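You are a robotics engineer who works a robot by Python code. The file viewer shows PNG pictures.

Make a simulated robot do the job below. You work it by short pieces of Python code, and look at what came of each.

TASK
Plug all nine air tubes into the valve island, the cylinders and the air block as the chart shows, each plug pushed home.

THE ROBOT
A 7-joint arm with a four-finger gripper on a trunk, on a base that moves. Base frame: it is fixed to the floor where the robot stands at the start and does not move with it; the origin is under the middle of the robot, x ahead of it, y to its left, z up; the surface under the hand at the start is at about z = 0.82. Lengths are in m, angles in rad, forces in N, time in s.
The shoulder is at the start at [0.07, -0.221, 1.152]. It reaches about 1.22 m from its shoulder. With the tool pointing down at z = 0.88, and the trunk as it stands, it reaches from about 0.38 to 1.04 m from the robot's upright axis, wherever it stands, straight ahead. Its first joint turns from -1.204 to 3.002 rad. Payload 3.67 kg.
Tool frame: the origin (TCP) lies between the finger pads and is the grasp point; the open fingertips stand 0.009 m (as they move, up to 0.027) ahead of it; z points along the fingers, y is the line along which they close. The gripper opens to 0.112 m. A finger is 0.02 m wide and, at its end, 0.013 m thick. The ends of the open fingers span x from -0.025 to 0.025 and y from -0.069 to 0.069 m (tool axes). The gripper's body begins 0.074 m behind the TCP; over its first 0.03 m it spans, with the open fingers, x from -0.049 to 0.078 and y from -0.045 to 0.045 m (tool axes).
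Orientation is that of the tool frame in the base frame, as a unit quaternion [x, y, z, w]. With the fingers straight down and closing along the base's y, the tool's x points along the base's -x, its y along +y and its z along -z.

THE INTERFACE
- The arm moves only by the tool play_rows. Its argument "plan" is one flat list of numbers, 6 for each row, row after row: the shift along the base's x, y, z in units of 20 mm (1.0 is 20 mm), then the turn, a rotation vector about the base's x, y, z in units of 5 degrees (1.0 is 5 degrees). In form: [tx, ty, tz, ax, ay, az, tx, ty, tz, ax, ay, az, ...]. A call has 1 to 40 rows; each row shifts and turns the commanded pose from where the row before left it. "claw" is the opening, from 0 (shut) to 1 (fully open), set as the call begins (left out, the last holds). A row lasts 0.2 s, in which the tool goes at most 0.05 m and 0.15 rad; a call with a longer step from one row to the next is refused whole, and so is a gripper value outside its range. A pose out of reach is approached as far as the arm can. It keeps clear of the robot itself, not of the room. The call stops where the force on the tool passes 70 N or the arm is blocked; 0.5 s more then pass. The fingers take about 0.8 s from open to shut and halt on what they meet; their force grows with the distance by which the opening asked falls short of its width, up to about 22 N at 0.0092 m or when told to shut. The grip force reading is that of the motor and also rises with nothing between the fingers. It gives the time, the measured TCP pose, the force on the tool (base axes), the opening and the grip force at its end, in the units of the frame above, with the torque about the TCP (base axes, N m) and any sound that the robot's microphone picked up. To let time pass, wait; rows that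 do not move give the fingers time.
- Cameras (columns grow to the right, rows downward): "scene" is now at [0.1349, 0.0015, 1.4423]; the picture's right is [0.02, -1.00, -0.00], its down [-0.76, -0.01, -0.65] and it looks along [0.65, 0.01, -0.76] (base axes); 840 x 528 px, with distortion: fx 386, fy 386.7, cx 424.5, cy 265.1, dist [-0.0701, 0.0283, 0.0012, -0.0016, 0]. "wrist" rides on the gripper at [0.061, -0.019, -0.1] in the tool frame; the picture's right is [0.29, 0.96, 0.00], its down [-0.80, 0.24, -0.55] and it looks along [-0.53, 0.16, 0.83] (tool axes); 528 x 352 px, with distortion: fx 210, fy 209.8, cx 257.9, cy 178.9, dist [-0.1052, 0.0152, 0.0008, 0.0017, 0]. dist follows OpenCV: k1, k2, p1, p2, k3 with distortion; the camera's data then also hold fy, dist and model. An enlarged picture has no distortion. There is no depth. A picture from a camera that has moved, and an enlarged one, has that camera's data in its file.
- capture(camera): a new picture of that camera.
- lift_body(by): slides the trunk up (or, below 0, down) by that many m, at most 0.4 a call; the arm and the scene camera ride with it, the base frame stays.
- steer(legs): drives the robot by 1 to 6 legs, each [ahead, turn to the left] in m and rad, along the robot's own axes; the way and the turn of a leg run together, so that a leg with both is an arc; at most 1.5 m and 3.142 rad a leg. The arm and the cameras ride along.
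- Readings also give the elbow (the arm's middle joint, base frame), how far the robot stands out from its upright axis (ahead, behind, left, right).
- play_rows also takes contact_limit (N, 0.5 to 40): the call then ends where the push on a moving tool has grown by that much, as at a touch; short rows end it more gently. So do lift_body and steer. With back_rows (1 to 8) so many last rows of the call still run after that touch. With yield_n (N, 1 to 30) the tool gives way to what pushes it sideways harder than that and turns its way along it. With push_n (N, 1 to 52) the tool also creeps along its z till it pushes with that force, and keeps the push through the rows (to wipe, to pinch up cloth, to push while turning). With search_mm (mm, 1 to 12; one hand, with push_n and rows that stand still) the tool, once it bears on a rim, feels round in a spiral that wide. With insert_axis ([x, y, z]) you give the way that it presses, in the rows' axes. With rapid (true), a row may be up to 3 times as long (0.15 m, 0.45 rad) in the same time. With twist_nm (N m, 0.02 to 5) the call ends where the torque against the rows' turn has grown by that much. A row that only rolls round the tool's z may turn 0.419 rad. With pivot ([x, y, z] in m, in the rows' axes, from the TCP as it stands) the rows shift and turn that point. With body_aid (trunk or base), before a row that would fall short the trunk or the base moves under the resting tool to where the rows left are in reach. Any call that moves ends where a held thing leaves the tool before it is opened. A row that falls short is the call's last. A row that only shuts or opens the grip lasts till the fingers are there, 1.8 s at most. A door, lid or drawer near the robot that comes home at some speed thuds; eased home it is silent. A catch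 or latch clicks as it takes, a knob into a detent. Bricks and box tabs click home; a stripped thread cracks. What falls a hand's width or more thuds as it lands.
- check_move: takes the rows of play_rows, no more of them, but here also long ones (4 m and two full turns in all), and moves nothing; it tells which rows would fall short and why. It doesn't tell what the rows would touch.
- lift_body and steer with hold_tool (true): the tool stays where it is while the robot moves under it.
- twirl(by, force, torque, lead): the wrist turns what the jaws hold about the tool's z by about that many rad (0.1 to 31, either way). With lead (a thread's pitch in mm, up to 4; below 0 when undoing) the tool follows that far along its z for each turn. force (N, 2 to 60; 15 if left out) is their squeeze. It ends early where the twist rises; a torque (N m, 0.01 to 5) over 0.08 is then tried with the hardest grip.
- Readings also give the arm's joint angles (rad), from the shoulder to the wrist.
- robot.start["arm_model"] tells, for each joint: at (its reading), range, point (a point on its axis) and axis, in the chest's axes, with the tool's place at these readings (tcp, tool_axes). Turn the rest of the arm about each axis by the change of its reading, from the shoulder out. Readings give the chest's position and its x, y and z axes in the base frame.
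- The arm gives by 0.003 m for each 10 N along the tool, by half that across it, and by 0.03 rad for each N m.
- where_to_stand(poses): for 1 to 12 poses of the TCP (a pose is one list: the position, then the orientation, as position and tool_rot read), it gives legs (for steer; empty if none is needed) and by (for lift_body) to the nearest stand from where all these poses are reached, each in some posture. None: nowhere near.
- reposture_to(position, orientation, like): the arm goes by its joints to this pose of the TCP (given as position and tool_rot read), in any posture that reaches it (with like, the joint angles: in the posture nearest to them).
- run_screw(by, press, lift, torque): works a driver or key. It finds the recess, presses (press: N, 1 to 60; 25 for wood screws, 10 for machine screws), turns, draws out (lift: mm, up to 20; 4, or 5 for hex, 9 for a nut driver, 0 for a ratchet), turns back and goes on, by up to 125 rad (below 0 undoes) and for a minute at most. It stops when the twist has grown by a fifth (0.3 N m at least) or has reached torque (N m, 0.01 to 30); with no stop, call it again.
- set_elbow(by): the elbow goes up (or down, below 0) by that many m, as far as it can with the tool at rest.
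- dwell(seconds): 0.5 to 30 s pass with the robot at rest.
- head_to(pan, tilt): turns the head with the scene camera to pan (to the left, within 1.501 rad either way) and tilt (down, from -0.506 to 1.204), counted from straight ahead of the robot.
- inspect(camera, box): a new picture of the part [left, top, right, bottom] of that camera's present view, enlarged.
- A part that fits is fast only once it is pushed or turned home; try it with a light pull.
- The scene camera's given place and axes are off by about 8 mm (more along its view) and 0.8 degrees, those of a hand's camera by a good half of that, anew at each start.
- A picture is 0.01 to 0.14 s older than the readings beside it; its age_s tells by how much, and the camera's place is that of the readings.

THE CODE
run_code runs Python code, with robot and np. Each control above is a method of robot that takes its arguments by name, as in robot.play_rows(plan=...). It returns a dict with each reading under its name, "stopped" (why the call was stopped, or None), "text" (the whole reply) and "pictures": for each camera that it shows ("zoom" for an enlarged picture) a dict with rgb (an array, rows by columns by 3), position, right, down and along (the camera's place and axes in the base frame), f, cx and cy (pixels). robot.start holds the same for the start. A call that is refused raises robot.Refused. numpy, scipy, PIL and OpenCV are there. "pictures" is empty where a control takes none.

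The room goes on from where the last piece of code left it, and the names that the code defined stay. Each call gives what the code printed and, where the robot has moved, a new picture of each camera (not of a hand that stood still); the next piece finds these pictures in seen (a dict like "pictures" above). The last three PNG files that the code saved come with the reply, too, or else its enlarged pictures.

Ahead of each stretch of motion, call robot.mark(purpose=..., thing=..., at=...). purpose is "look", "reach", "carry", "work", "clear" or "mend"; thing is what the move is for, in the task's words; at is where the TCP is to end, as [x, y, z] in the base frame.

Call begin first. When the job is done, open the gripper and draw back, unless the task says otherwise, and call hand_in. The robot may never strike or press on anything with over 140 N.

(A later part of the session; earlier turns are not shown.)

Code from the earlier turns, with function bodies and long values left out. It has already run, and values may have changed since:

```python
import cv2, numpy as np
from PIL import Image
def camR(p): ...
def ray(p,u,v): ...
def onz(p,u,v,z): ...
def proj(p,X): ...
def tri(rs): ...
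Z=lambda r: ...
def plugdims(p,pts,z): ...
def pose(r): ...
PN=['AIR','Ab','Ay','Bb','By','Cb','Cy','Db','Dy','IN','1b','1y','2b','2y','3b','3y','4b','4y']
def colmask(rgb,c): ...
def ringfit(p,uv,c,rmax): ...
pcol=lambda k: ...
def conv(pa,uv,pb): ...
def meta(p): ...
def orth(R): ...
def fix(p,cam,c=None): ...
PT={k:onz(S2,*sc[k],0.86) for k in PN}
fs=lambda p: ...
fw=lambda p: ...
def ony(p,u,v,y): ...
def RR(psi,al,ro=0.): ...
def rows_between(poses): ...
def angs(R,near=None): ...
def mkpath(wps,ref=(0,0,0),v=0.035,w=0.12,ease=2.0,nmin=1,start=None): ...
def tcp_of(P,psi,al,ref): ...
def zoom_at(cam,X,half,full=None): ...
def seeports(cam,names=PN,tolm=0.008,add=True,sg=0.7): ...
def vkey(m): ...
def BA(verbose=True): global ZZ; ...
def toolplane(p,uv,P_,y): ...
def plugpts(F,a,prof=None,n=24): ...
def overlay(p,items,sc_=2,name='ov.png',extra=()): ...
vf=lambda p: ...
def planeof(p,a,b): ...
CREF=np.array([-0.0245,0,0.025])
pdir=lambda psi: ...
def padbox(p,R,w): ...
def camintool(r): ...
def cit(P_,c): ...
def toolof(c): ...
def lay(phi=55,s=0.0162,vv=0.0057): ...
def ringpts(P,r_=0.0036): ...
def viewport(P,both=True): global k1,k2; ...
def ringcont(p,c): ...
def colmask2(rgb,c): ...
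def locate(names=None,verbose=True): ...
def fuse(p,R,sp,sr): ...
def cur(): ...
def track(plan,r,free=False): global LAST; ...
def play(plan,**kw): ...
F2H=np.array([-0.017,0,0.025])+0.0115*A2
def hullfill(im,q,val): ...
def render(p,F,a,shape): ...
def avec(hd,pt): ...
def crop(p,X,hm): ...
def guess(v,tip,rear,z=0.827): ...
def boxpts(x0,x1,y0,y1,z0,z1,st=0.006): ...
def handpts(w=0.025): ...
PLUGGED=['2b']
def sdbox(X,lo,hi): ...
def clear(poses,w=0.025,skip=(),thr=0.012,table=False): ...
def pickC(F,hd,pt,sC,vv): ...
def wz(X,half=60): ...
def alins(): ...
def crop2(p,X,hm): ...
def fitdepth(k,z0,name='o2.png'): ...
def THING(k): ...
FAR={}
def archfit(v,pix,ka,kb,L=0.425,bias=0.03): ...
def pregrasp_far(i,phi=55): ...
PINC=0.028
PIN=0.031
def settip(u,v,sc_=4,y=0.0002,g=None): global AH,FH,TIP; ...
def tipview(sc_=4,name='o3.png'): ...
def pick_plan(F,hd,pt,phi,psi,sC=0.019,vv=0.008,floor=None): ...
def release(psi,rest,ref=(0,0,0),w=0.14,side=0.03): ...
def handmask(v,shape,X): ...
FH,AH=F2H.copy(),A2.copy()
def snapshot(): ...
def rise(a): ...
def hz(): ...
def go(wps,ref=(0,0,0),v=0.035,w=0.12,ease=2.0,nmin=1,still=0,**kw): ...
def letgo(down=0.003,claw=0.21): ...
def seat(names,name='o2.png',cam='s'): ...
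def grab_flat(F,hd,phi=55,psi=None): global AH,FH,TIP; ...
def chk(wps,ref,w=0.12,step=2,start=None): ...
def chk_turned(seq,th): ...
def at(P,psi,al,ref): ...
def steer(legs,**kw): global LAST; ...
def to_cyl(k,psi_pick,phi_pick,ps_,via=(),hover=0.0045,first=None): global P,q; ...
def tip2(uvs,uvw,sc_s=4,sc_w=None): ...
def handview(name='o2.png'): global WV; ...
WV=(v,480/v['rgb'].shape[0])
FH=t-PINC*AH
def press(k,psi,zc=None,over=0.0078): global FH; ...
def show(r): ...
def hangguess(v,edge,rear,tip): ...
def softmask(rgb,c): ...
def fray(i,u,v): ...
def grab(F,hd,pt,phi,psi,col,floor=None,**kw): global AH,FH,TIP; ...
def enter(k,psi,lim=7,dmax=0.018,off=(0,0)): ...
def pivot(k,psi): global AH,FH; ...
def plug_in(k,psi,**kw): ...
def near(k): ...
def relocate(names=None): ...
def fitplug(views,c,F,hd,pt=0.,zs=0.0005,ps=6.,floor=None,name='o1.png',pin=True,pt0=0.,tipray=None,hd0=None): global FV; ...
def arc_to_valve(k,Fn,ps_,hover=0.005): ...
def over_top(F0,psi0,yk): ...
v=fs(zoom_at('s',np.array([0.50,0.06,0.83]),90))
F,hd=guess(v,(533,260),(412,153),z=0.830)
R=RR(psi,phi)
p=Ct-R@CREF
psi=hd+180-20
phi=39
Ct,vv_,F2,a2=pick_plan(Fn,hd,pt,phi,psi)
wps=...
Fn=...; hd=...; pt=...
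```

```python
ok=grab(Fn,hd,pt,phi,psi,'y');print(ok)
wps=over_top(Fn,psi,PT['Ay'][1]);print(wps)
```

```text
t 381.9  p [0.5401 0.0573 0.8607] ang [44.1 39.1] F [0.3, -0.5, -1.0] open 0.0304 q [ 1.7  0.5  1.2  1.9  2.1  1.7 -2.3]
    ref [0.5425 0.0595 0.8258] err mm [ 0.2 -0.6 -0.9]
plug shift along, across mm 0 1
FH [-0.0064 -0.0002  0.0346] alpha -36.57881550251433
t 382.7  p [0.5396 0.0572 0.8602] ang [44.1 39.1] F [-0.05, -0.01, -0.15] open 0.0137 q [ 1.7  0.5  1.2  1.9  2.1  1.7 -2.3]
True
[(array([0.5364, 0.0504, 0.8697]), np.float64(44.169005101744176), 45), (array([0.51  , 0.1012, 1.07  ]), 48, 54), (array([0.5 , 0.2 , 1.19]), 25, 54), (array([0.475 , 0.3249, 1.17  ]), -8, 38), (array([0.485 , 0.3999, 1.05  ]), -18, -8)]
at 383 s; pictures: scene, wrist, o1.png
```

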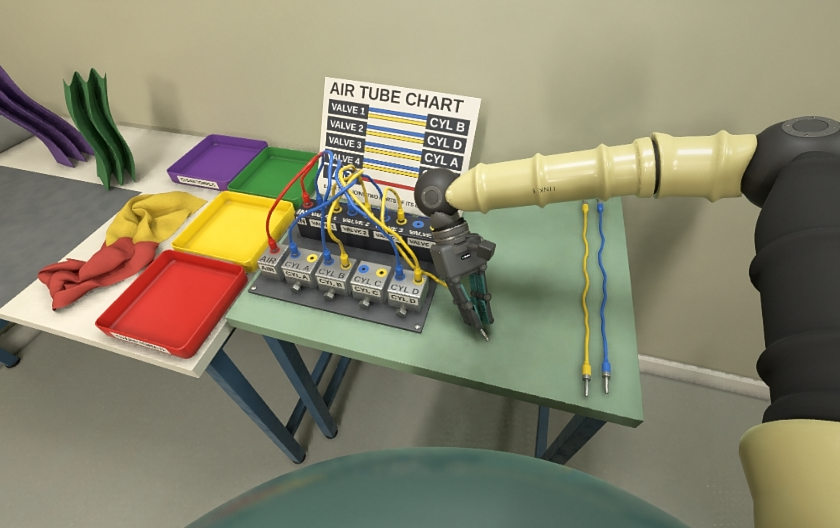

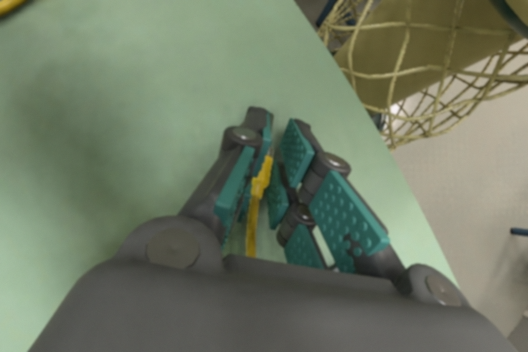

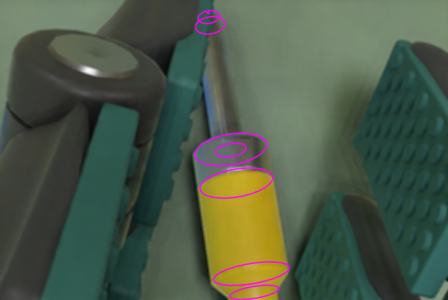

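```python
k='Ay';P=PT[k].copy();ps_=-15
q=tipview(3);handview()
```

```text
pred [242. 263.] radius px 28.8
at 383 s; pictures: o3.png, o2.png
```

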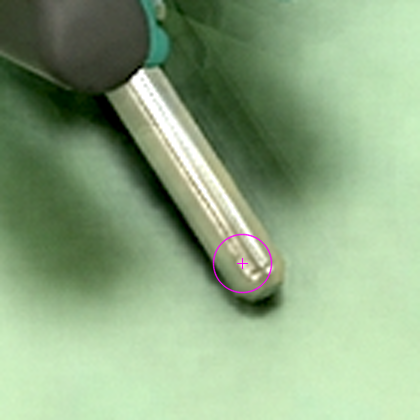

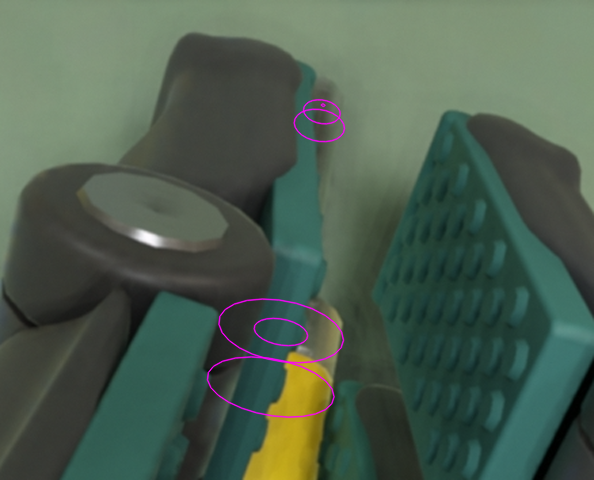

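```python
t=tip2((252,268),(321,106),3);print(t,FH+PINC*AH)
g=FH-0.018*AH;t[1]=-0.0003;AH=(t-g)/np.linalg.norm(t-g);FH=t-PINC*AH;TIP=FH+PIN*AH;al=alins();print(FH,al)
w1=over_top(Fn,psi,P[1]);w1[0]=(w1[0][0],psi,41)
w2=[(P+[-0.045,0.002,0.06],ps_,al+8),(P+[-0.028,0,0.028],ps_,al+2),(P+[-0.003,0,0.019],ps_,al),(P+[-0.001,0,0.009],ps_,al)]
wps=[(np.array(x)+RR(a,b)@(TIP-FH),a,b) for x,a,b in w1]+w2
print(clear(mkpath(wps,TIP,v=0.03)[0][2:],0.014))
if abs(al+38)<6 and chk(wps,TIP):
    robot.mark(purpose='carry',thing=THING(k),at=tcp_of(P+[0,0,0.009],ps_,al,TIP))
    r=go(wps,ref=TIP,v=0.03);p,R=relocate(near(k));q=tipview();handview()
```

```text
tip centre [ 0.0124 -0.0004  0.0572] vs port [ -59.6 -369.8  -55.9] miss mm 0.5
[ 0.0124 -0.0004  0.0572] [ 0.0103 -0.0002  0.0571]
[-0.0051 -0.0002  0.0353] -38.52728396103663
{('finger', 'Ab'): (0.0108, 33)}
34 rows; every row is in reach
t 390.2  p [0.5417 0.402  0.9443] ang [-15.1 -38.7] F [-1.2, 0.3, -0.5] open 0.0137 q [ 2.2 -0.3  1.   1.7  1.6  1.3 -0.7]
    ref [0.5669 0.3949 0.889 ] err mm [ 1.1 -0.   0.5]
rings ['Ab', 'Bb', 'AIR', 'By', 'Cb', 'Cy'] corr mm [-0.5  0.2  1.2] mrad [-0.5  0.3  0.9] r 10.31 rms 0.24
pred [284. 317.] radius px 36.1
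at 390 s; pictures: scene, wrist, o3.png, o2.png
```

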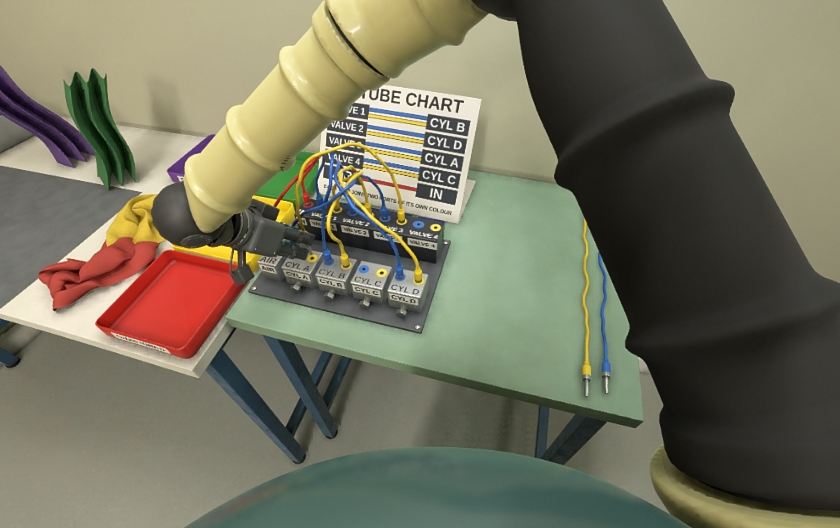

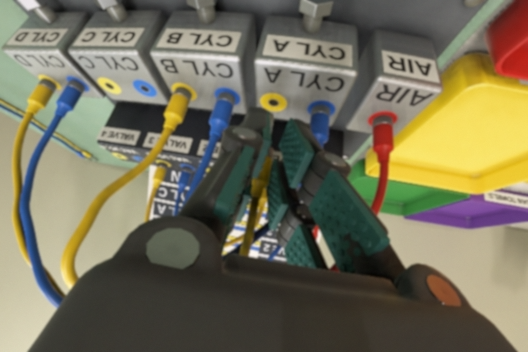

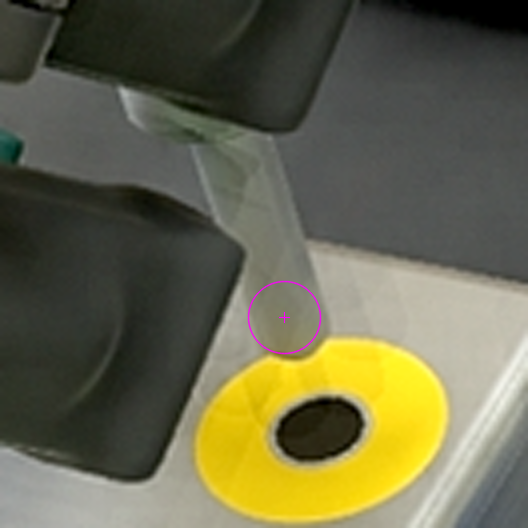

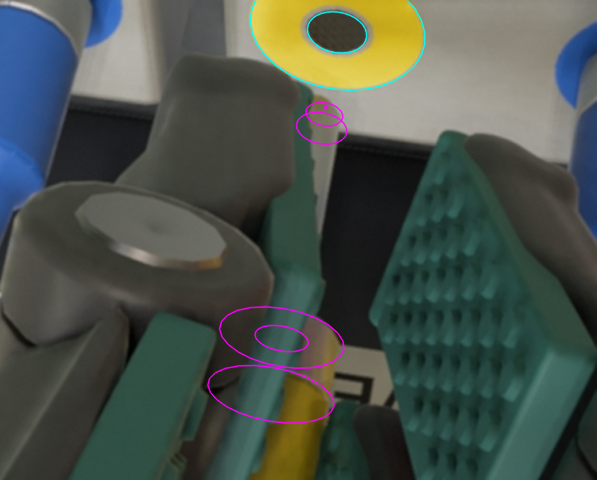

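```python
t=tip2((290,320),(315,121));print(t)
for a in (-15,-10,-5):
    R1=RR(a,-10)
    for w in (0.014,0.0175,0.021,0.0235):
        print(a,w,clear([(P+[0,0,0.001]-R1@F2H,R1)],w,skip=(k,),thr=0.012))
    R2=RR(a,al);print(' entry',clear([(P+[0,0,-0.018]-R2@TIP,R2)],0.0175,skip=(k,)))
```

```text
tip centre [ 0.0126 -0.001   0.0574] vs port [ 0.6 -0.4 12.8] miss mm 0.6
[ 0.0126 -0.001   0.0574]
-15 0.014 {('finger', 'cyl'): (0.0049, 0), ('finger', 'Bb'): (0.0089, 0), ('finger', 'Ab'): (0.0087, 0)}
-15 0.0175 {('finger', 'cyl'): (0.0049, 0), ('finger', 'Bb'): (0.0071, 0), ('finger', 'Ab'): (0.007, 0)}
-15 0.021 {('finger', 'cyl'): (0.0049, 0), ('finger', 'Bb'): (0.0054, 0), ('finger', 'Ab'): (0.0052, 0)}
-15 0.0235 {('finger', 'cyl'): (0.0049, 0), ('finger', 'Bb'): (0.0042, 0), ('finger', 'Ab'): (0.004, 0)}
 entry {('finger', 'cyl'): (0.0024, 0), ('finger', 'Bb'): (0.0073, 0), ('finger', 'Ab'): (0.0067, 0)}
-10 0.014 {('finger', 'cyl'): (0.0049, 0), ('finger', 'Bb'): (0.0094, 0), ('finger', 'Ab'): (0.0094, 0)}
-10 0.0175 {('finger', 'cyl'): (0.0049, 0), ('finger', 'Bb'): (0.0077, 0), ('finger', 'Ab'): (0.0077, 0)}
-10 0.021 {('finger', 'cyl'): (0.0049, 0), ('finger', 'Bb'): (0.0059, 0), ('finger', 'Ab'): (0.0059, 0)}
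-10 0.0235 {('finger', 'cyl'): (0.0049, 0), ('finger', 'Bb'): (0.0047, 0), ('finger', 'Ab'): (0.0047, 0)}
 entry {('finger', 'cyl'): (0.0024, 0), ('finger', 'Bb'): (0.008, 0), ('finger', 'Ab'): (0.0074, 0)}
-5 0.014 {('finger', 'cyl'): (0.005, 0), ('finger', 'Bb'): (0.0098, 0), ('finger', 'Ab'): (0.0098, 0)}
-5 0.0175 {('finger', 'cyl'): (0.005, 0), ('finger', 'Bb'): (0.0081, 0), ('finger', 'Ab'): (0.0081, 0)}
-5 0.021 {('finger', 'cyl'): (0.005, 0), ('finger', 'Bb'): (0.0063, 0), ('finger', 'Ab'): (0.0063, 0)}
-5 0.0235 {('finger', 'cyl'): (0.005, 0), ('finger', 'Bb'): (0.0051, 0), ('finger', 'Ab'): (0.0051, 0)}
 entry {('finger', 'cyl'): (0.0024, 0), ('finger', 'Bb'): (0.0084, 0), ('finger', 'Ab'): (0.0078, 0)}
at 390 s; pictures: none, as the robot has not moved
```

```python
settip(290,320,4,y=-0.001)
ok=plug_in(k,ps_);print(ok,PLUGGED)
```

```text
grip-to-tip 0.0459 moved [-0.  -0.7 -0.1]
FH [-0.0051 -0.001   0.0352] alpha -38.6 pin depth free mm 19.3 tip-port [ 0.7 -0.4 10.2]
t 392.4  p [0.5417 0.4025 0.9167] ang [-14.9 -38.7] F [1.9, 0.7, 4.9] open 0.0137 q [ 2.1 -0.3  1.   1.7  1.5  1.3 -0.7]
rings ['Bb', 'AIR', 'By', 'Cb', 'Cy'] corr mm [1.  0.3 0.4] mrad [-0.9  0.6  0.6] r 10.43 rms 0.26
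tip vs port [  0.2   0.1 -17.8]
t 393.9  p [0.5464 0.4006 0.9258] ang [-14.9  -9.9] F [-0.5, 0.5, 0.5] open 0.0175 q [ 2.  -0.   1.2  1.7  1.8  1.2 -1. ]
    ref [0.5668 0.3952 0.9096] err mm [-0.   0.3 -0.6]
plug collar above port mm 13.0 score -0.86 expected 13.7
t 394.5  p [0.5466 0.4004 0.9257] ang [-14.9  -9.9] F [-0.87, -0.01, -0.03] open 0.0138 q [ 2.  -0.   1.2  1.7  1.8  1.2 -1. ]
t 396.3  p [0.5459 0.4009 0.9129] ang [-15.  -10.8] F [1.8, 0.76, 19.03] open 0.0138 q [ 2.  -0.1  1.1  1.7  1.8  1.2 -1. ] heard: snap
    ref [0.5668 0.3954 0.8799] err mm [-0.   0.5  8.2]
t 397.2  p [0.5471 0.4011 0.9136] ang [-14.9  -9.7] F [0.16, 0.38, -2.97] open 0.0138 q [ 2.  -0.1  1.1  1.7  1.8  1.2 -1. ]
push N 19.03 pull N -2.97 collar mm 0.4 0.8
t 398.1  p [0.5462 0.4001 0.9171] ang [-14.9  -9.8] F [-0.96, -0.42, 0.54] open 0.0232 q [ 2.  -0.1  1.2  1.7  1.8  1.2 -1. ]
rings ['By', 'AIR', 'Cb', 'Cy'] corr mm [-0.1  1.6  1.1] mrad [ 1.4 -0.2  0.5] r 10.38 rms 0.16
plug collar above port mm 1.5 score -0.91 expected 0.0
True ['2b', 'Db', 'Dy', '2y', '1y', 'By', '1b', 'Bb', 'IN', 'AIR', '3b', 'Ab', '3y', 'Ay']
at 398 s; pictures: scene, wrist, o2.png
```

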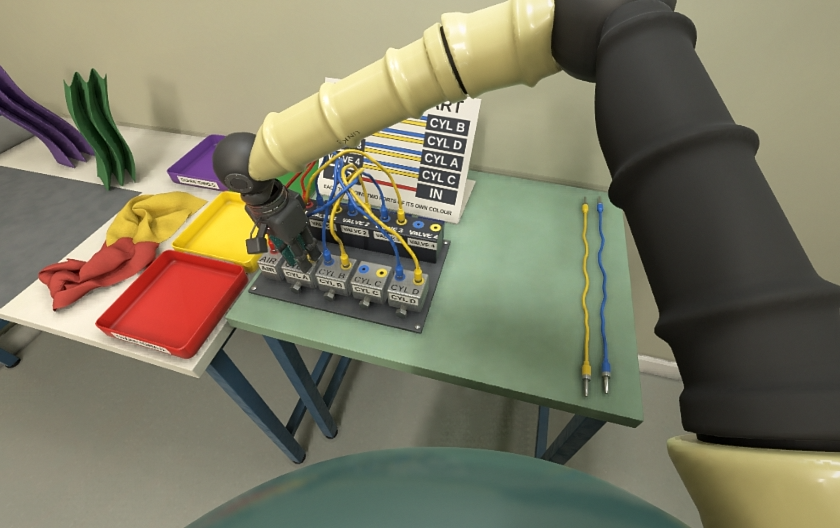

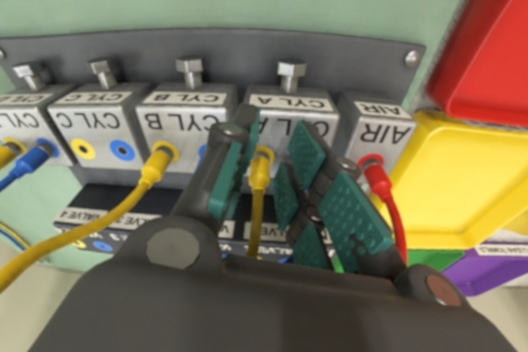

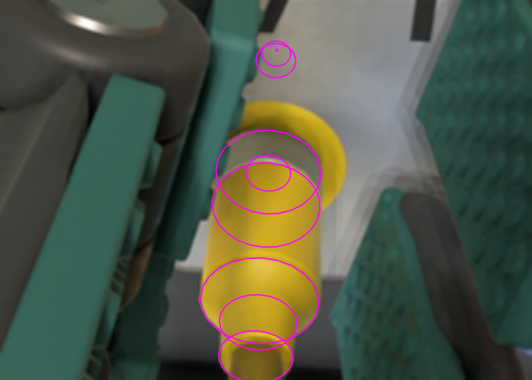

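```python
import linecache
i=7;y=FAR[i][1]
Ct,w2=pregrasp_far(i)
wps=release(ps_,[((0.455,0.37,0.97),-22,-5),((0.46,0.13,0.98),-60,2),((0.64,y+0.02,0.97),-125,22),((0.86,y,0.895),-172,49),w2[-1]],CREF)
print(clear(mkpath(wps,CREF)[0][1:],0.0235))
if chk(wps,CREF):
    robot.mark(purpose='reach',thing='blue air tube for valve 4',at=tcp_of(Ct,-180,55,CREF))
    r=go(wps,ref=CREF)
    Fn,hd,pt=fitplug([wz(FAR[i])],'b',FAR[i],0,0,ps=1,zs=0.0003,pin=False)
    s=seat(['Ab','Ay','Bb','3y','3b'])
```

```text
{('finger', 'Bb'): (0.0059, 0), ('finger', 'Ab'): (0.0035, 0), ('finger', 'Ay'): (0.0043, 0)}
37 rows; every row is in reach
t 405.9  p [ 0.9365 -0.1959  0.875 ] ang [-180.1   55. ] F [0.7, -0.5, -0.2] open 0.0236 q [1.9 1.  0.9 1.9 0.5 0.9 1.7]
    ref [ 0.9429 -0.1957  0.8406] err mm [-0.3 -5.  -1.9]
plug F [ 0.9675 -0.1898  0.8271] heading -1.0 pitch -0.1 cost -243
{'Ab': np.float64(1.5), 'Ay': np.float64(1.75), 'Bb': np.float64(2.0), '3y': np.float64(1.25), '3b': np.float64(1.5)}
at 406 s; pictures: scene, wrist, o1.png, o2.png
```

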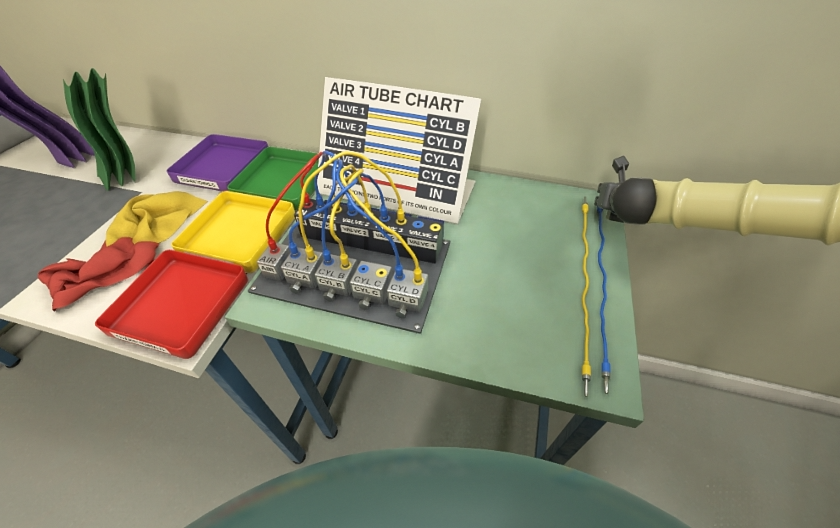

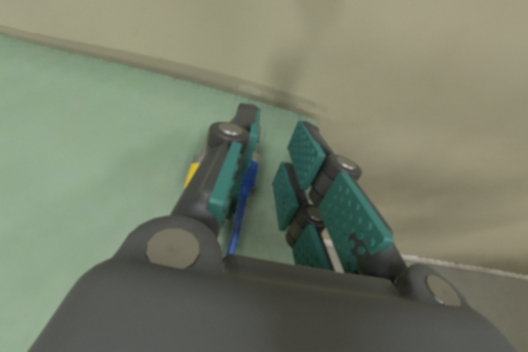

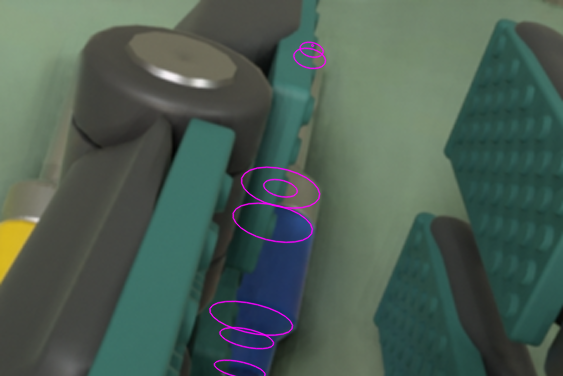

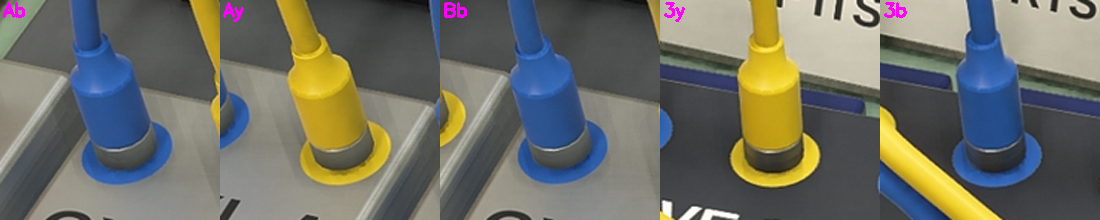

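```python
k='4b';P=PT[k].copy();ps_=-245;y0=Fn[1];FHn,AHn=lay()
lift=[(Fn+[-0.004,0,0.04],-180,55),(np.array([0.90,y0-0.004,1.02]),-180,55),(np.array([0.76,y0-0.002,1.20]),-180,50),(np.array([0.635,y0+0.005,1.345]),-180,42),(np.array([0.64,-0.09,1.355]),-182,40),(np.array([0.645,-0.025,1.33]),-185,40)]
down=[(np.array([0.665,0.0,1.24]),-192,34),(np.array([0.705,0.08,1.11]),-215,8),(np.array([0.72,0.145,1.01]),-236,-22)]
st=(Fn-RR(-180,55)@FHn,RR(-180,55))
allw=lift+down+[(P+[0.001,-0.003,0.049],ps_,-35),(P+[0,0,0.002],ps_,-10)]
print(clear(mkpath(allw,FHn,start=st)[0],0.014,thr=0.015))
if chk(allw,FHn,start=st) and grab_flat(Fn,0):
    robot.mark(purpose='carry',thing=THING(k),at=tcp_of(P+[0,0,0.005],ps_,-35,TIP))
    r=go(lift,ref=FH,v=0.03,ease=3)
```

```text
{('finger', 'valve'): (0.0055, 45), ('finger', '3y'): (0.0143, 45)}
46 rows; every row is in reach
t 407.9 stopped in row 7: the force on the tool changed by p [ 0.9438 -0.1856  0.8555] ang [-180.1   55. ] F [0.1, 1.1, 1.4] open 0.0236 q [1.8 1.  0.9 1.8 0.4 0.9 1.7]
    ref [ 0.9502 -0.1857  0.8211] err mm [0.  4.2 4. ]
C [ 0.9502 -0.1857  0.8211] FH [-0.0099 -0.0002  0.0359]
t 408.8  p [ 0.9439 -0.1858  0.8555] ang [-180.1   55. ] F [-0.09, 0.15, 0.56] open 0.0133 q [1.8 1.  0.9 1.8 0.4 0.9 1.7]
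t 415.2  p [ 0.6286 -0.0246  1.3644] ang [-185.    39.9] F [0.0, -0.4, -0.7] open 0.0133 q [2.6 0.8 1.3 2.1 1.7 1.6 1.5]
    ref [ 0.6441 -0.0257  1.3305] err mm [-0.9 -0.7  0.5]
at 415 s; pictures: scene, wrist
```

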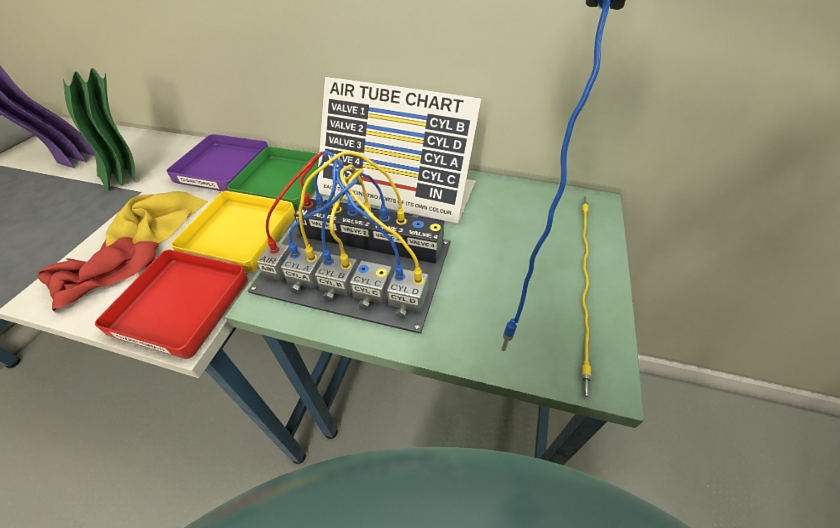

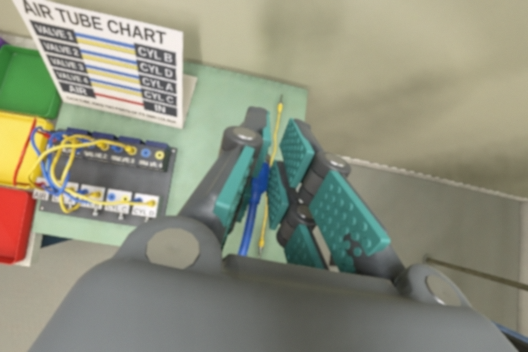

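```python
v=fs(zoom_at('s',np.array([0.50,-0.02,0.88]),110));Image.fromarray(v['rgb']).save('o1.png')
sc=fs(robot.capture(camera='scene')['pictures']['scene'])
for z in (0.84,0.86,0.88,0.9): print(z,onz(sc,504,349,z))
```

```text
0.84 [ 0.4861 -0.0056  0.84  ]
0.86 [ 0.474  -0.0042  0.86  ]
0.88 [ 0.462  -0.0028  0.88  ]
0.9 [ 0.4499 -0.0014  0.9   ]
at 418 s; pictures: o1.png
```

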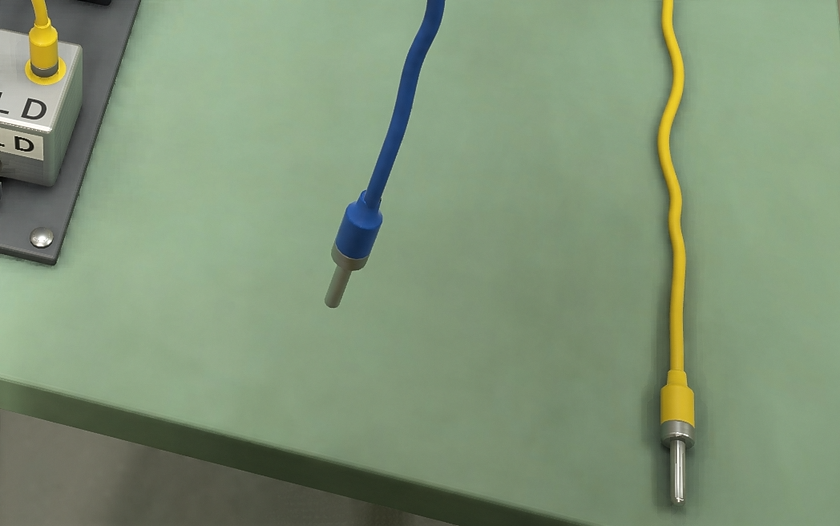

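```python
down=[(np.array([0.715,-0.035,1.305]),-188,38),(np.array([0.745,0.01,1.20]),-198,28),(np.array([0.745,0.085,1.09]),-218,4),(np.array([0.725,0.15,1.0]),-238,-24)]
wps=[(x+RR(a,b)@(TIP-FH),a,b) for x,a,b in down]+[(P+[0.008,-0.02,0.035],ps_+1,-34),(P+[0.001,-0.002,0.018],ps_,-35),(P+[0,0,0.007],ps_,-35)]
print(clear(mkpath(wps,TIP,v=0.028)[0],0.014,thr=0.015))
if chk(wps,TIP):
    r=go(wps,ref=TIP,v=0.028);p,R=relocate(near(k));q=tipview();handview()
```

```text
{}
22 rows; every row is in reach
t 426.2  p [0.7077 0.1855 0.9623] ang [-244.8  -34.8] F [-0.5, 0.1, -0.5] open 0.0133 q [1.8 0.6 1.2 1.8 2.2 0.9 2.2]
    ref [0.6958 0.2115 0.9074] err mm [-0.4  1.3  0.9]
rings ['4y', 'Dy', '2y', 'Db'] corr mm [-0.6 -0.6  1.5] mrad [-2.1 -5.8  0.8] r 10.66 rms 0.28
pred [259. 309.] radius px 34.8
at 427 s; pictures: scene, wrist, o3.png, o2.png
```

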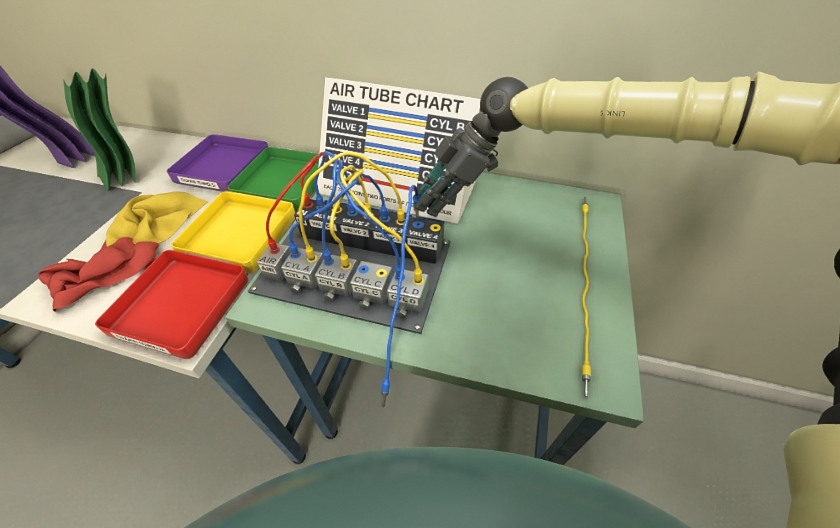

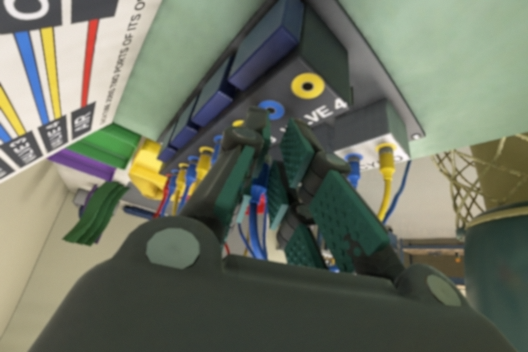

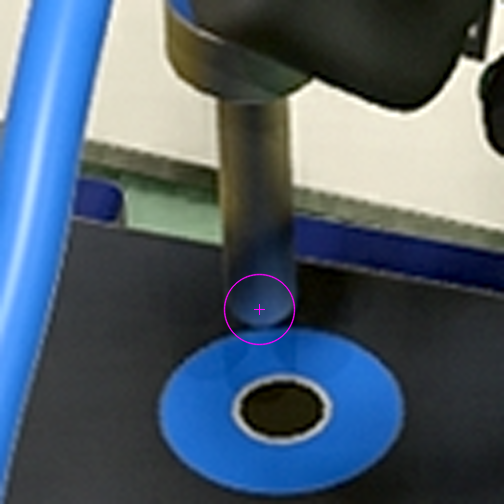

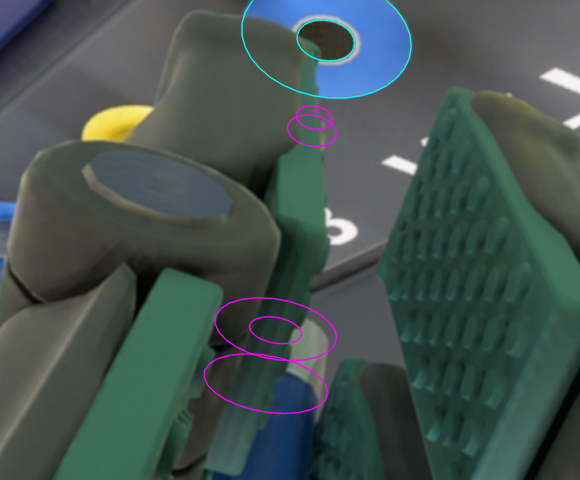

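```python
for y in (-0.002,-0.0014,-0.0008,0):
    p,R=cur();tt=toolplane(q,((259+.5)/4-.5,(291+.5)/4-.5),(p,R),y);print(y,tt,(proj(WV[0],p+R@tt)[0]+.5)*WV[1]-.5)
print(FH+PINC*AH,(proj(WV[0],p+R@(FH+PINC*AH))[0]+.5)*WV[1]-.5)
v=fs(zoom_at('s',np.array([0.55,0.2,0.90]),260));Image.fromarray(v['rgb']).save('o1.png')
w=robot.inspect(camera='wrist',box=[300,110,480,260])['pictures']['zoom'];Image.fromarray(w['rgb']).save('o2.png')
```

```text
-0.002 [ 0.0062 -0.002   0.0584] [297.4667 127.6776]
-0.0014 [ 0.0058 -0.0014  0.058 ] [301.3026 133.123 ]
-0.0008 [ 0.0054 -0.0008  0.0576] [305.14   138.5707]
0 [0.0049 0.     0.057 ] [310.2591 145.8377]
[ 0.0062 -0.0002  0.0589] [311.3838 130.4336]
at 428 s; pictures: o1.png, o2.png
```

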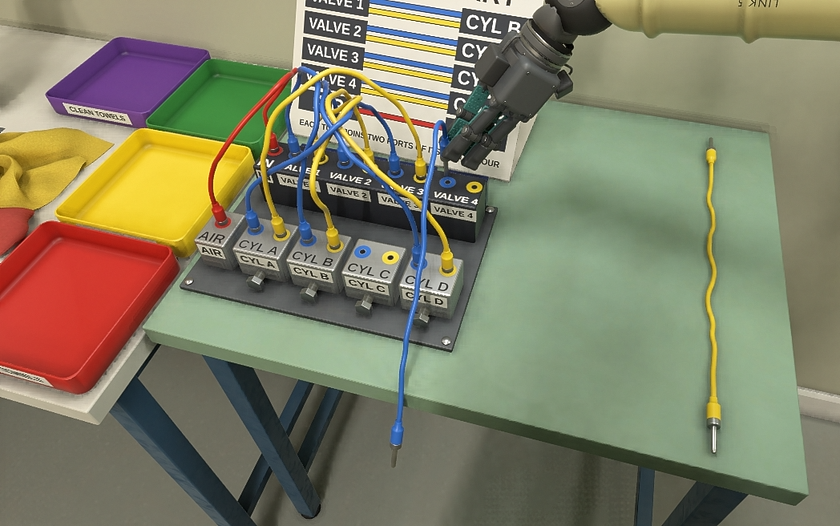

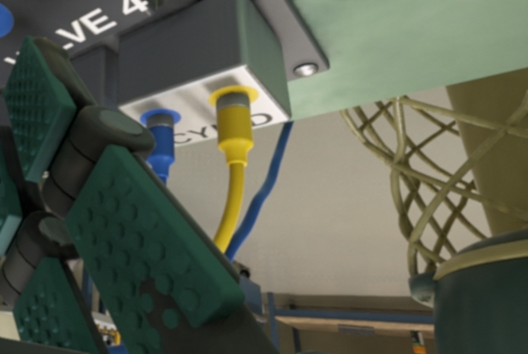

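```python
settip(259,291,4,y=-0.0014)
ok=plug_in(k,ps_);print(ok,PLUGGED)
```

```text
grip-to-tip 0.045 moved [-0.4 -1.2 -0.9]
FH [-0.0104 -0.0014  0.0351] alpha -35.3 pin depth free mm 17.9 tip-port [-0.1  1.5 10.4]
t 429.6  p [0.7075 0.1837 0.9362] ang [-245.   -35.4] F [-0.9, 0.3, 2.2] open 0.0133 q [1.8 0.6 1.2 1.8 2.2 0.9 2.2]
rings ['4y', 'Dy'] corr mm [-0.7 -0.7  1.9] mrad [ -2.2 -10.3  -1.9] r 11.09 rms 0.43
ring fit rejected
tip vs port [  0.4   0.4 -16.8]
t 431.7  p [0.707  0.1914 0.9443] ang [-245.2  -10.3] F [-0.7, -0.2, 1.4] open 0.0176 q [2.  0.4 1.1 1.7 2.  1.1 2.5]
    ref [0.6981 0.2106 0.9282] err mm [ 1.9  0.4 -2.9]
plug collar above port mm 14.0 score -0.81 expected 14.7
t 432.3  p [0.7068 0.1919 0.9445] ang [-245.2  -10.3] F [-1.01, -1.02, 0.57] open 0.0134 q [2.  0.4 1.1 1.7 2.  1.1 2.5]
t 434.2  p [0.7057 0.1901 0.9307] ang [-245.1  -10.8] F [0.92, 2.91, 19.14] open 0.0134 q [2.  0.5 1.  1.8 2.  1.  2.5] heard: snap
    ref [0.6967 0.2097 0.9001] err mm [ 0.6 -0.4  8.4]
t 435.1  p [0.7061 0.1905 0.9309] ang [-245.    -9.8] F [0.84, 3.91, -3.16] open 0.0134 q [2.  0.4 1.  1.8 2.  1.  2.5]
push N 19.14 pull N -3.16 collar mm 0.6 0.4
t 436.0  p [0.7039 0.1894 0.9351] ang [-244.9   -9.8] F [0.38, -0.09, 0.17] open 0.0236 q [2.  0.4 1.  1.8 2.  1.1 2.5]
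rings ['4y', 'Dy'] corr mm [-0.4 -0.4 -0.5] mrad [-0.2 -0.3  1.4] r 10.41 rms 0.23
plug collar above port mm 1.5 score -0.38 expected 0.0
False ['2b', 'Db', 'Dy', '2y', '1y', 'By', '1b', 'Bb', 'IN', 'AIR', '3b', 'Ab', '3y', 'Ay']
at 436 s; pictures: scene, wrist, o2.png
```

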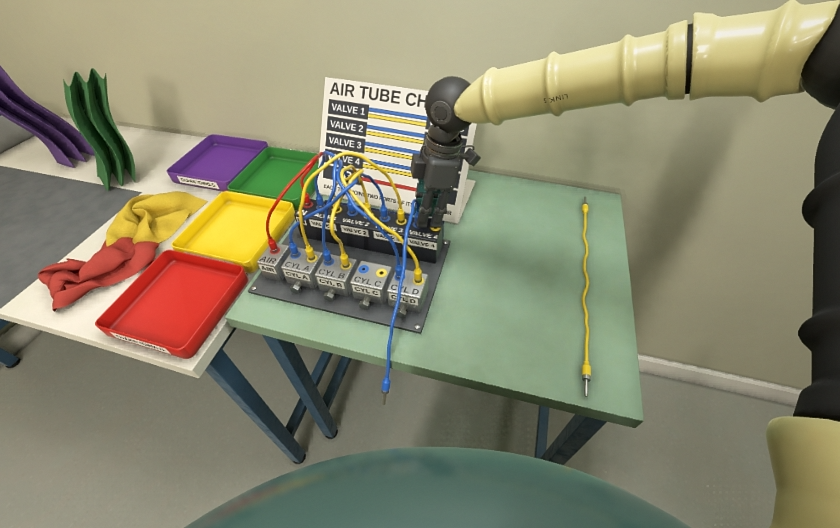

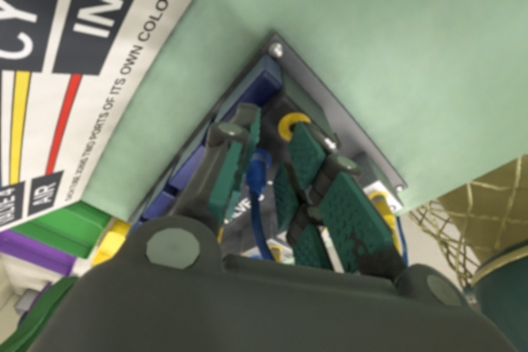

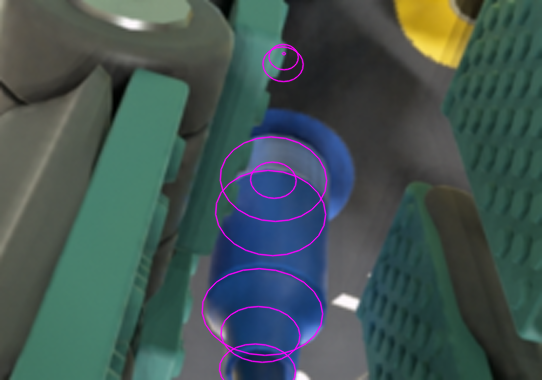

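```python
PLUGGED.append('4b')
v=fs(zoom_at('s',np.array([0.385,0.2,0.81]),80));Image.fromarray(v['rgb']).save('o1.png')
v3=fs(zoom_at('s',np.array([0.50,0.2,0.88]),200));Image.fromarray(v3['rgb']).save('o3.png')
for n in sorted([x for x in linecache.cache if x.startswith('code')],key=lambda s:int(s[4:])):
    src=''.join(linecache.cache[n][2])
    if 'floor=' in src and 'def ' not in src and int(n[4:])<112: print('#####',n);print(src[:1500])
```

```text
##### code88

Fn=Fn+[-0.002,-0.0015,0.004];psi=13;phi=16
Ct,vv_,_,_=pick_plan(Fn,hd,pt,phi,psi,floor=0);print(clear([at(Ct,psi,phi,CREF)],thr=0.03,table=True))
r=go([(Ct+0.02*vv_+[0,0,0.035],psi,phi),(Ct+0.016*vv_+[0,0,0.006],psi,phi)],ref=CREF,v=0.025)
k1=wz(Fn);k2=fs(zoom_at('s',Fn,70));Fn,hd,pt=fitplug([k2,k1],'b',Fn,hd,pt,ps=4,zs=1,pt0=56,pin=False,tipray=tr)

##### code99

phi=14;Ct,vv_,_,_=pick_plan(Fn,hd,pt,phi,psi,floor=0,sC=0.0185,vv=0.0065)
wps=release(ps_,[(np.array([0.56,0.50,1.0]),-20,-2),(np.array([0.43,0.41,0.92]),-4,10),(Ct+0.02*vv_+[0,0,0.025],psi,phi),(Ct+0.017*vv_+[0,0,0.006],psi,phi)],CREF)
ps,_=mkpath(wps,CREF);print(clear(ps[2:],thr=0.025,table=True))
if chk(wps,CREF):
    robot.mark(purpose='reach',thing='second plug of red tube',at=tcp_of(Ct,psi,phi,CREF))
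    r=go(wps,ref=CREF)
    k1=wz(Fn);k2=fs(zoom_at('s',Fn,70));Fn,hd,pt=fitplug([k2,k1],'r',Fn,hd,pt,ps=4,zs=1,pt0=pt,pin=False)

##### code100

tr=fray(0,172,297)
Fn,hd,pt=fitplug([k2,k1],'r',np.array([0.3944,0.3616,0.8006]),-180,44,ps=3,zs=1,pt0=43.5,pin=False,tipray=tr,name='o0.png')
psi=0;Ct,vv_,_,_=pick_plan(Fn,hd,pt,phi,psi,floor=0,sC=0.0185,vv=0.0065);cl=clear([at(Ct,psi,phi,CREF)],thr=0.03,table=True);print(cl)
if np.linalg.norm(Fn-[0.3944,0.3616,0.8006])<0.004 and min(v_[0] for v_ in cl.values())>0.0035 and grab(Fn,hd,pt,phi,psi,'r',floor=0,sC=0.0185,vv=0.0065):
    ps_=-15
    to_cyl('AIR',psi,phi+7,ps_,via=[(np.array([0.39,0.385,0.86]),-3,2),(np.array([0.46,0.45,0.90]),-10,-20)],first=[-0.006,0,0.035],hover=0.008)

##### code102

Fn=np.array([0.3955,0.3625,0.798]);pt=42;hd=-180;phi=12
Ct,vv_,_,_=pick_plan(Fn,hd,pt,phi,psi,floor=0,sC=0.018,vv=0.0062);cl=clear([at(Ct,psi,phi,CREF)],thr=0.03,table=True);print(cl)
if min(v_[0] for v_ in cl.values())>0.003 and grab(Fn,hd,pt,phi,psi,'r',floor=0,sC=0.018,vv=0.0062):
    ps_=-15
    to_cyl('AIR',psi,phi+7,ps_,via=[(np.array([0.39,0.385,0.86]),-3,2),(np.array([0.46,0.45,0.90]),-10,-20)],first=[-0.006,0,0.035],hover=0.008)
at 436 s; pictures: o1.png, o3.png
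```

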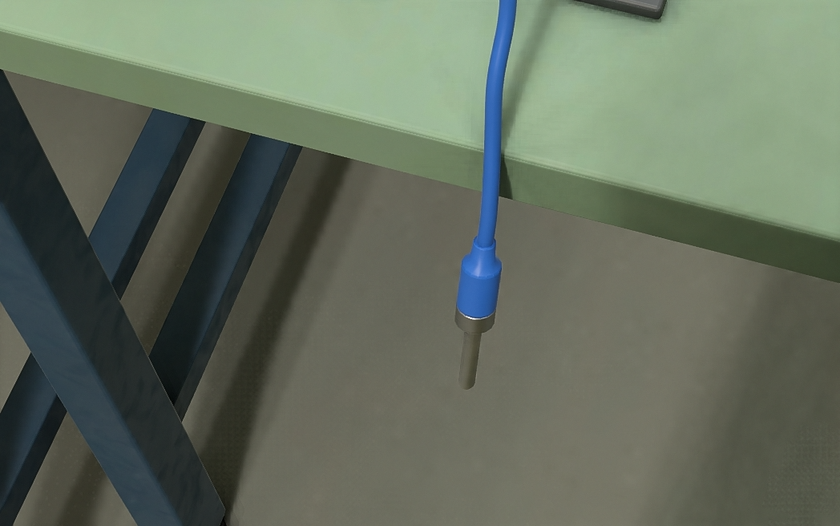

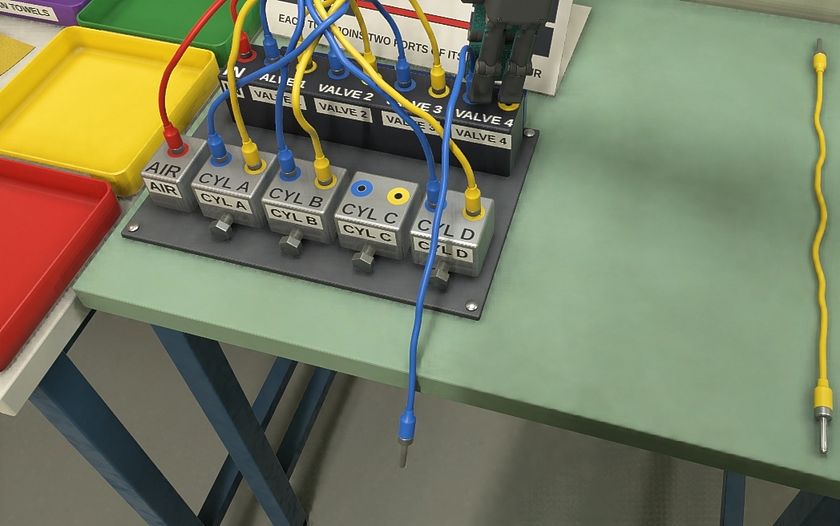

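```python
E=onz(v,491,152,0.8225);print('edge',E)
o,d=ray(v,474,322)
for z in (0.76,0.77,0.78,0.79,0.80):
    X=onz(v,474,322,z);print(z,X,'barrel px',0.014*v['f']/((X-v['position'])@v['along']),'dist edge',np.linalg.norm(X-E))
row=v['rgb'][290].astype(int);m=(row[:,2]-row[:,0]>40);print(np.where(m)[0][[0,-1]])
tr=[ray(v,468,381)]
for z,p0 in ((0.775,55),(0.79,40)):
    Fn,hd,pt=fitplug([v],'b',onz(v,474,322,z),-180,p0,ps=12,zs=1,pt0=p0,pin=False,tipray=tr)
```

```text
edge [0.423  0.1892 0.8225]
0.76 [0.3884 0.1889 0.76  ] barrel px 39.24636775273421 dist edge 0.07144535094583888
0.77 [0.3845 0.1867 0.77  ] barrel px 39.82926558471958 dist edge 0.06515389555749367
0.78 [0.3806 0.1844 0.78  ] barrel px 40.42973917404021 dist edge 0.060213903366706456
0.79 [0.3767 0.1822 0.79  ] barrel px 41.048595614992564 dist edge 0.05697798108733625
0.8 [0.3729 0.18   0.8   ] barrel px 41.68669218669389 dist edge 0.05574368678799564
[458 497]
plug F [0.3839 0.1858 0.7744] heading -181.9 pitch 63.6 cost -322
plug F [0.3792 0.1831 0.7868] heading -182.0 pitch 64.4 cost -298
at 436 s; pictures: o1.png
```

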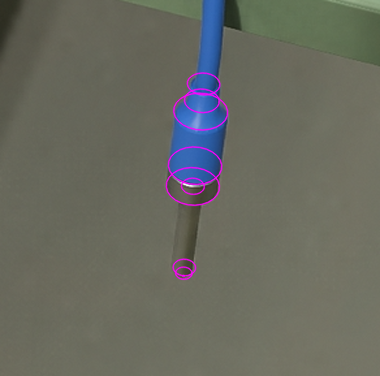

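```python
Fn,hd,pt=fitplug([v],'b',onz(v,474,322,0.768),-182,62,ps=12,zs=1,pt0=62,pin=False,tipray=tr)
psi=hd+180;phi=-3
Ct,vv_,_,_=pick_plan(Fn,hd,pt,phi,psi,floor=0,sC=0.0185,vv=0.0065);print(Ct,vv_,psi)
wps=release(-245,[((0.725,0.11,1.0),-180,0),((0.58,0.05,0.98),-90,0),((0.415,0.14,0.90),-16,-2),(Ct+0.022*vv_+[0,0,0.03],psi,phi),(Ct+0.02*vv_+[0,0,0.006],psi,phi)],CREF)
ps,_=mkpath(wps+[(Ct,psi,phi)],CREF,w=0.14);print(clear(ps[2:],0.028,thr=0.025,table=True))
print(chk(wps+[(Ct,psi,phi)],CREF,w=0.14))
```

```text
plug F [0.386  0.187  0.7687] heading -181.8 pitch 63.3 cost -332
[0.4002 0.1866 0.7823] [-0.893   0.0275  0.4493] -1.7666220279504614
{('finger', '4b'): (0.0116, 0), ('finger', 'table'): (0.0194, 35), ('link', 'table'): (0.0202, 35)}
38 rows; every row is in reach
True
at 436 s; pictures: scene, wrist, o1.png
```

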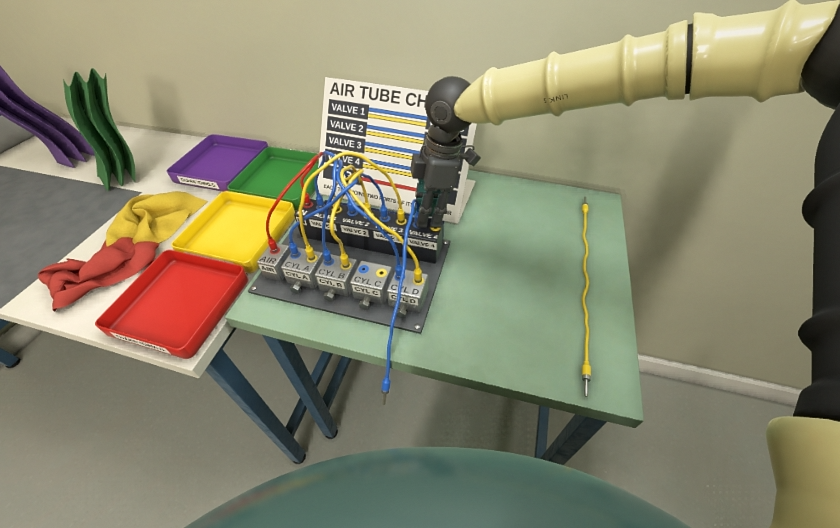

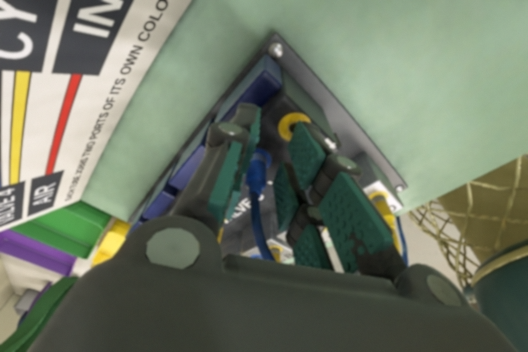

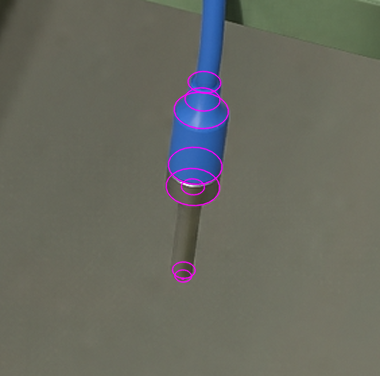

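```python
robot.mark(purpose='reach',thing='free plug of the blue air tube from valve 4',at=tcp_of(Ct,psi,phi,CREF))
r=go(wps[:-1],ref=CREF,w=0.14,claw=0.25)
k1=wz(Fn);k2=fs(zoom_at('s',Fn,80))
Image.fromarray(k2['rgb']).save('o3.png');Image.fromarray(k1['rgb']).save('o0.png')
s=seat(['4b','3y','Db','Dy'])
```

```text
t 443.8  p [0.3575 0.1904 0.8447] ang [-1.6 -3. ] F [0.0, 0.2, 0.0] open 0.0273 q [ 1.7  0.2  1.2  2.3  1.4  1.3 -0.8]
    ref [0.3833 0.1897 0.8211] err mm [ 2.8  2.5 -1.2]
{'4b': np.float64(0.75), '3y': np.float64(1.25), 'Db': np.float64(21.75), 'Dy': np.float64(21.75)}
at 444 s; pictures: scene, wrist, o3.png, o0.png, o2.png
```

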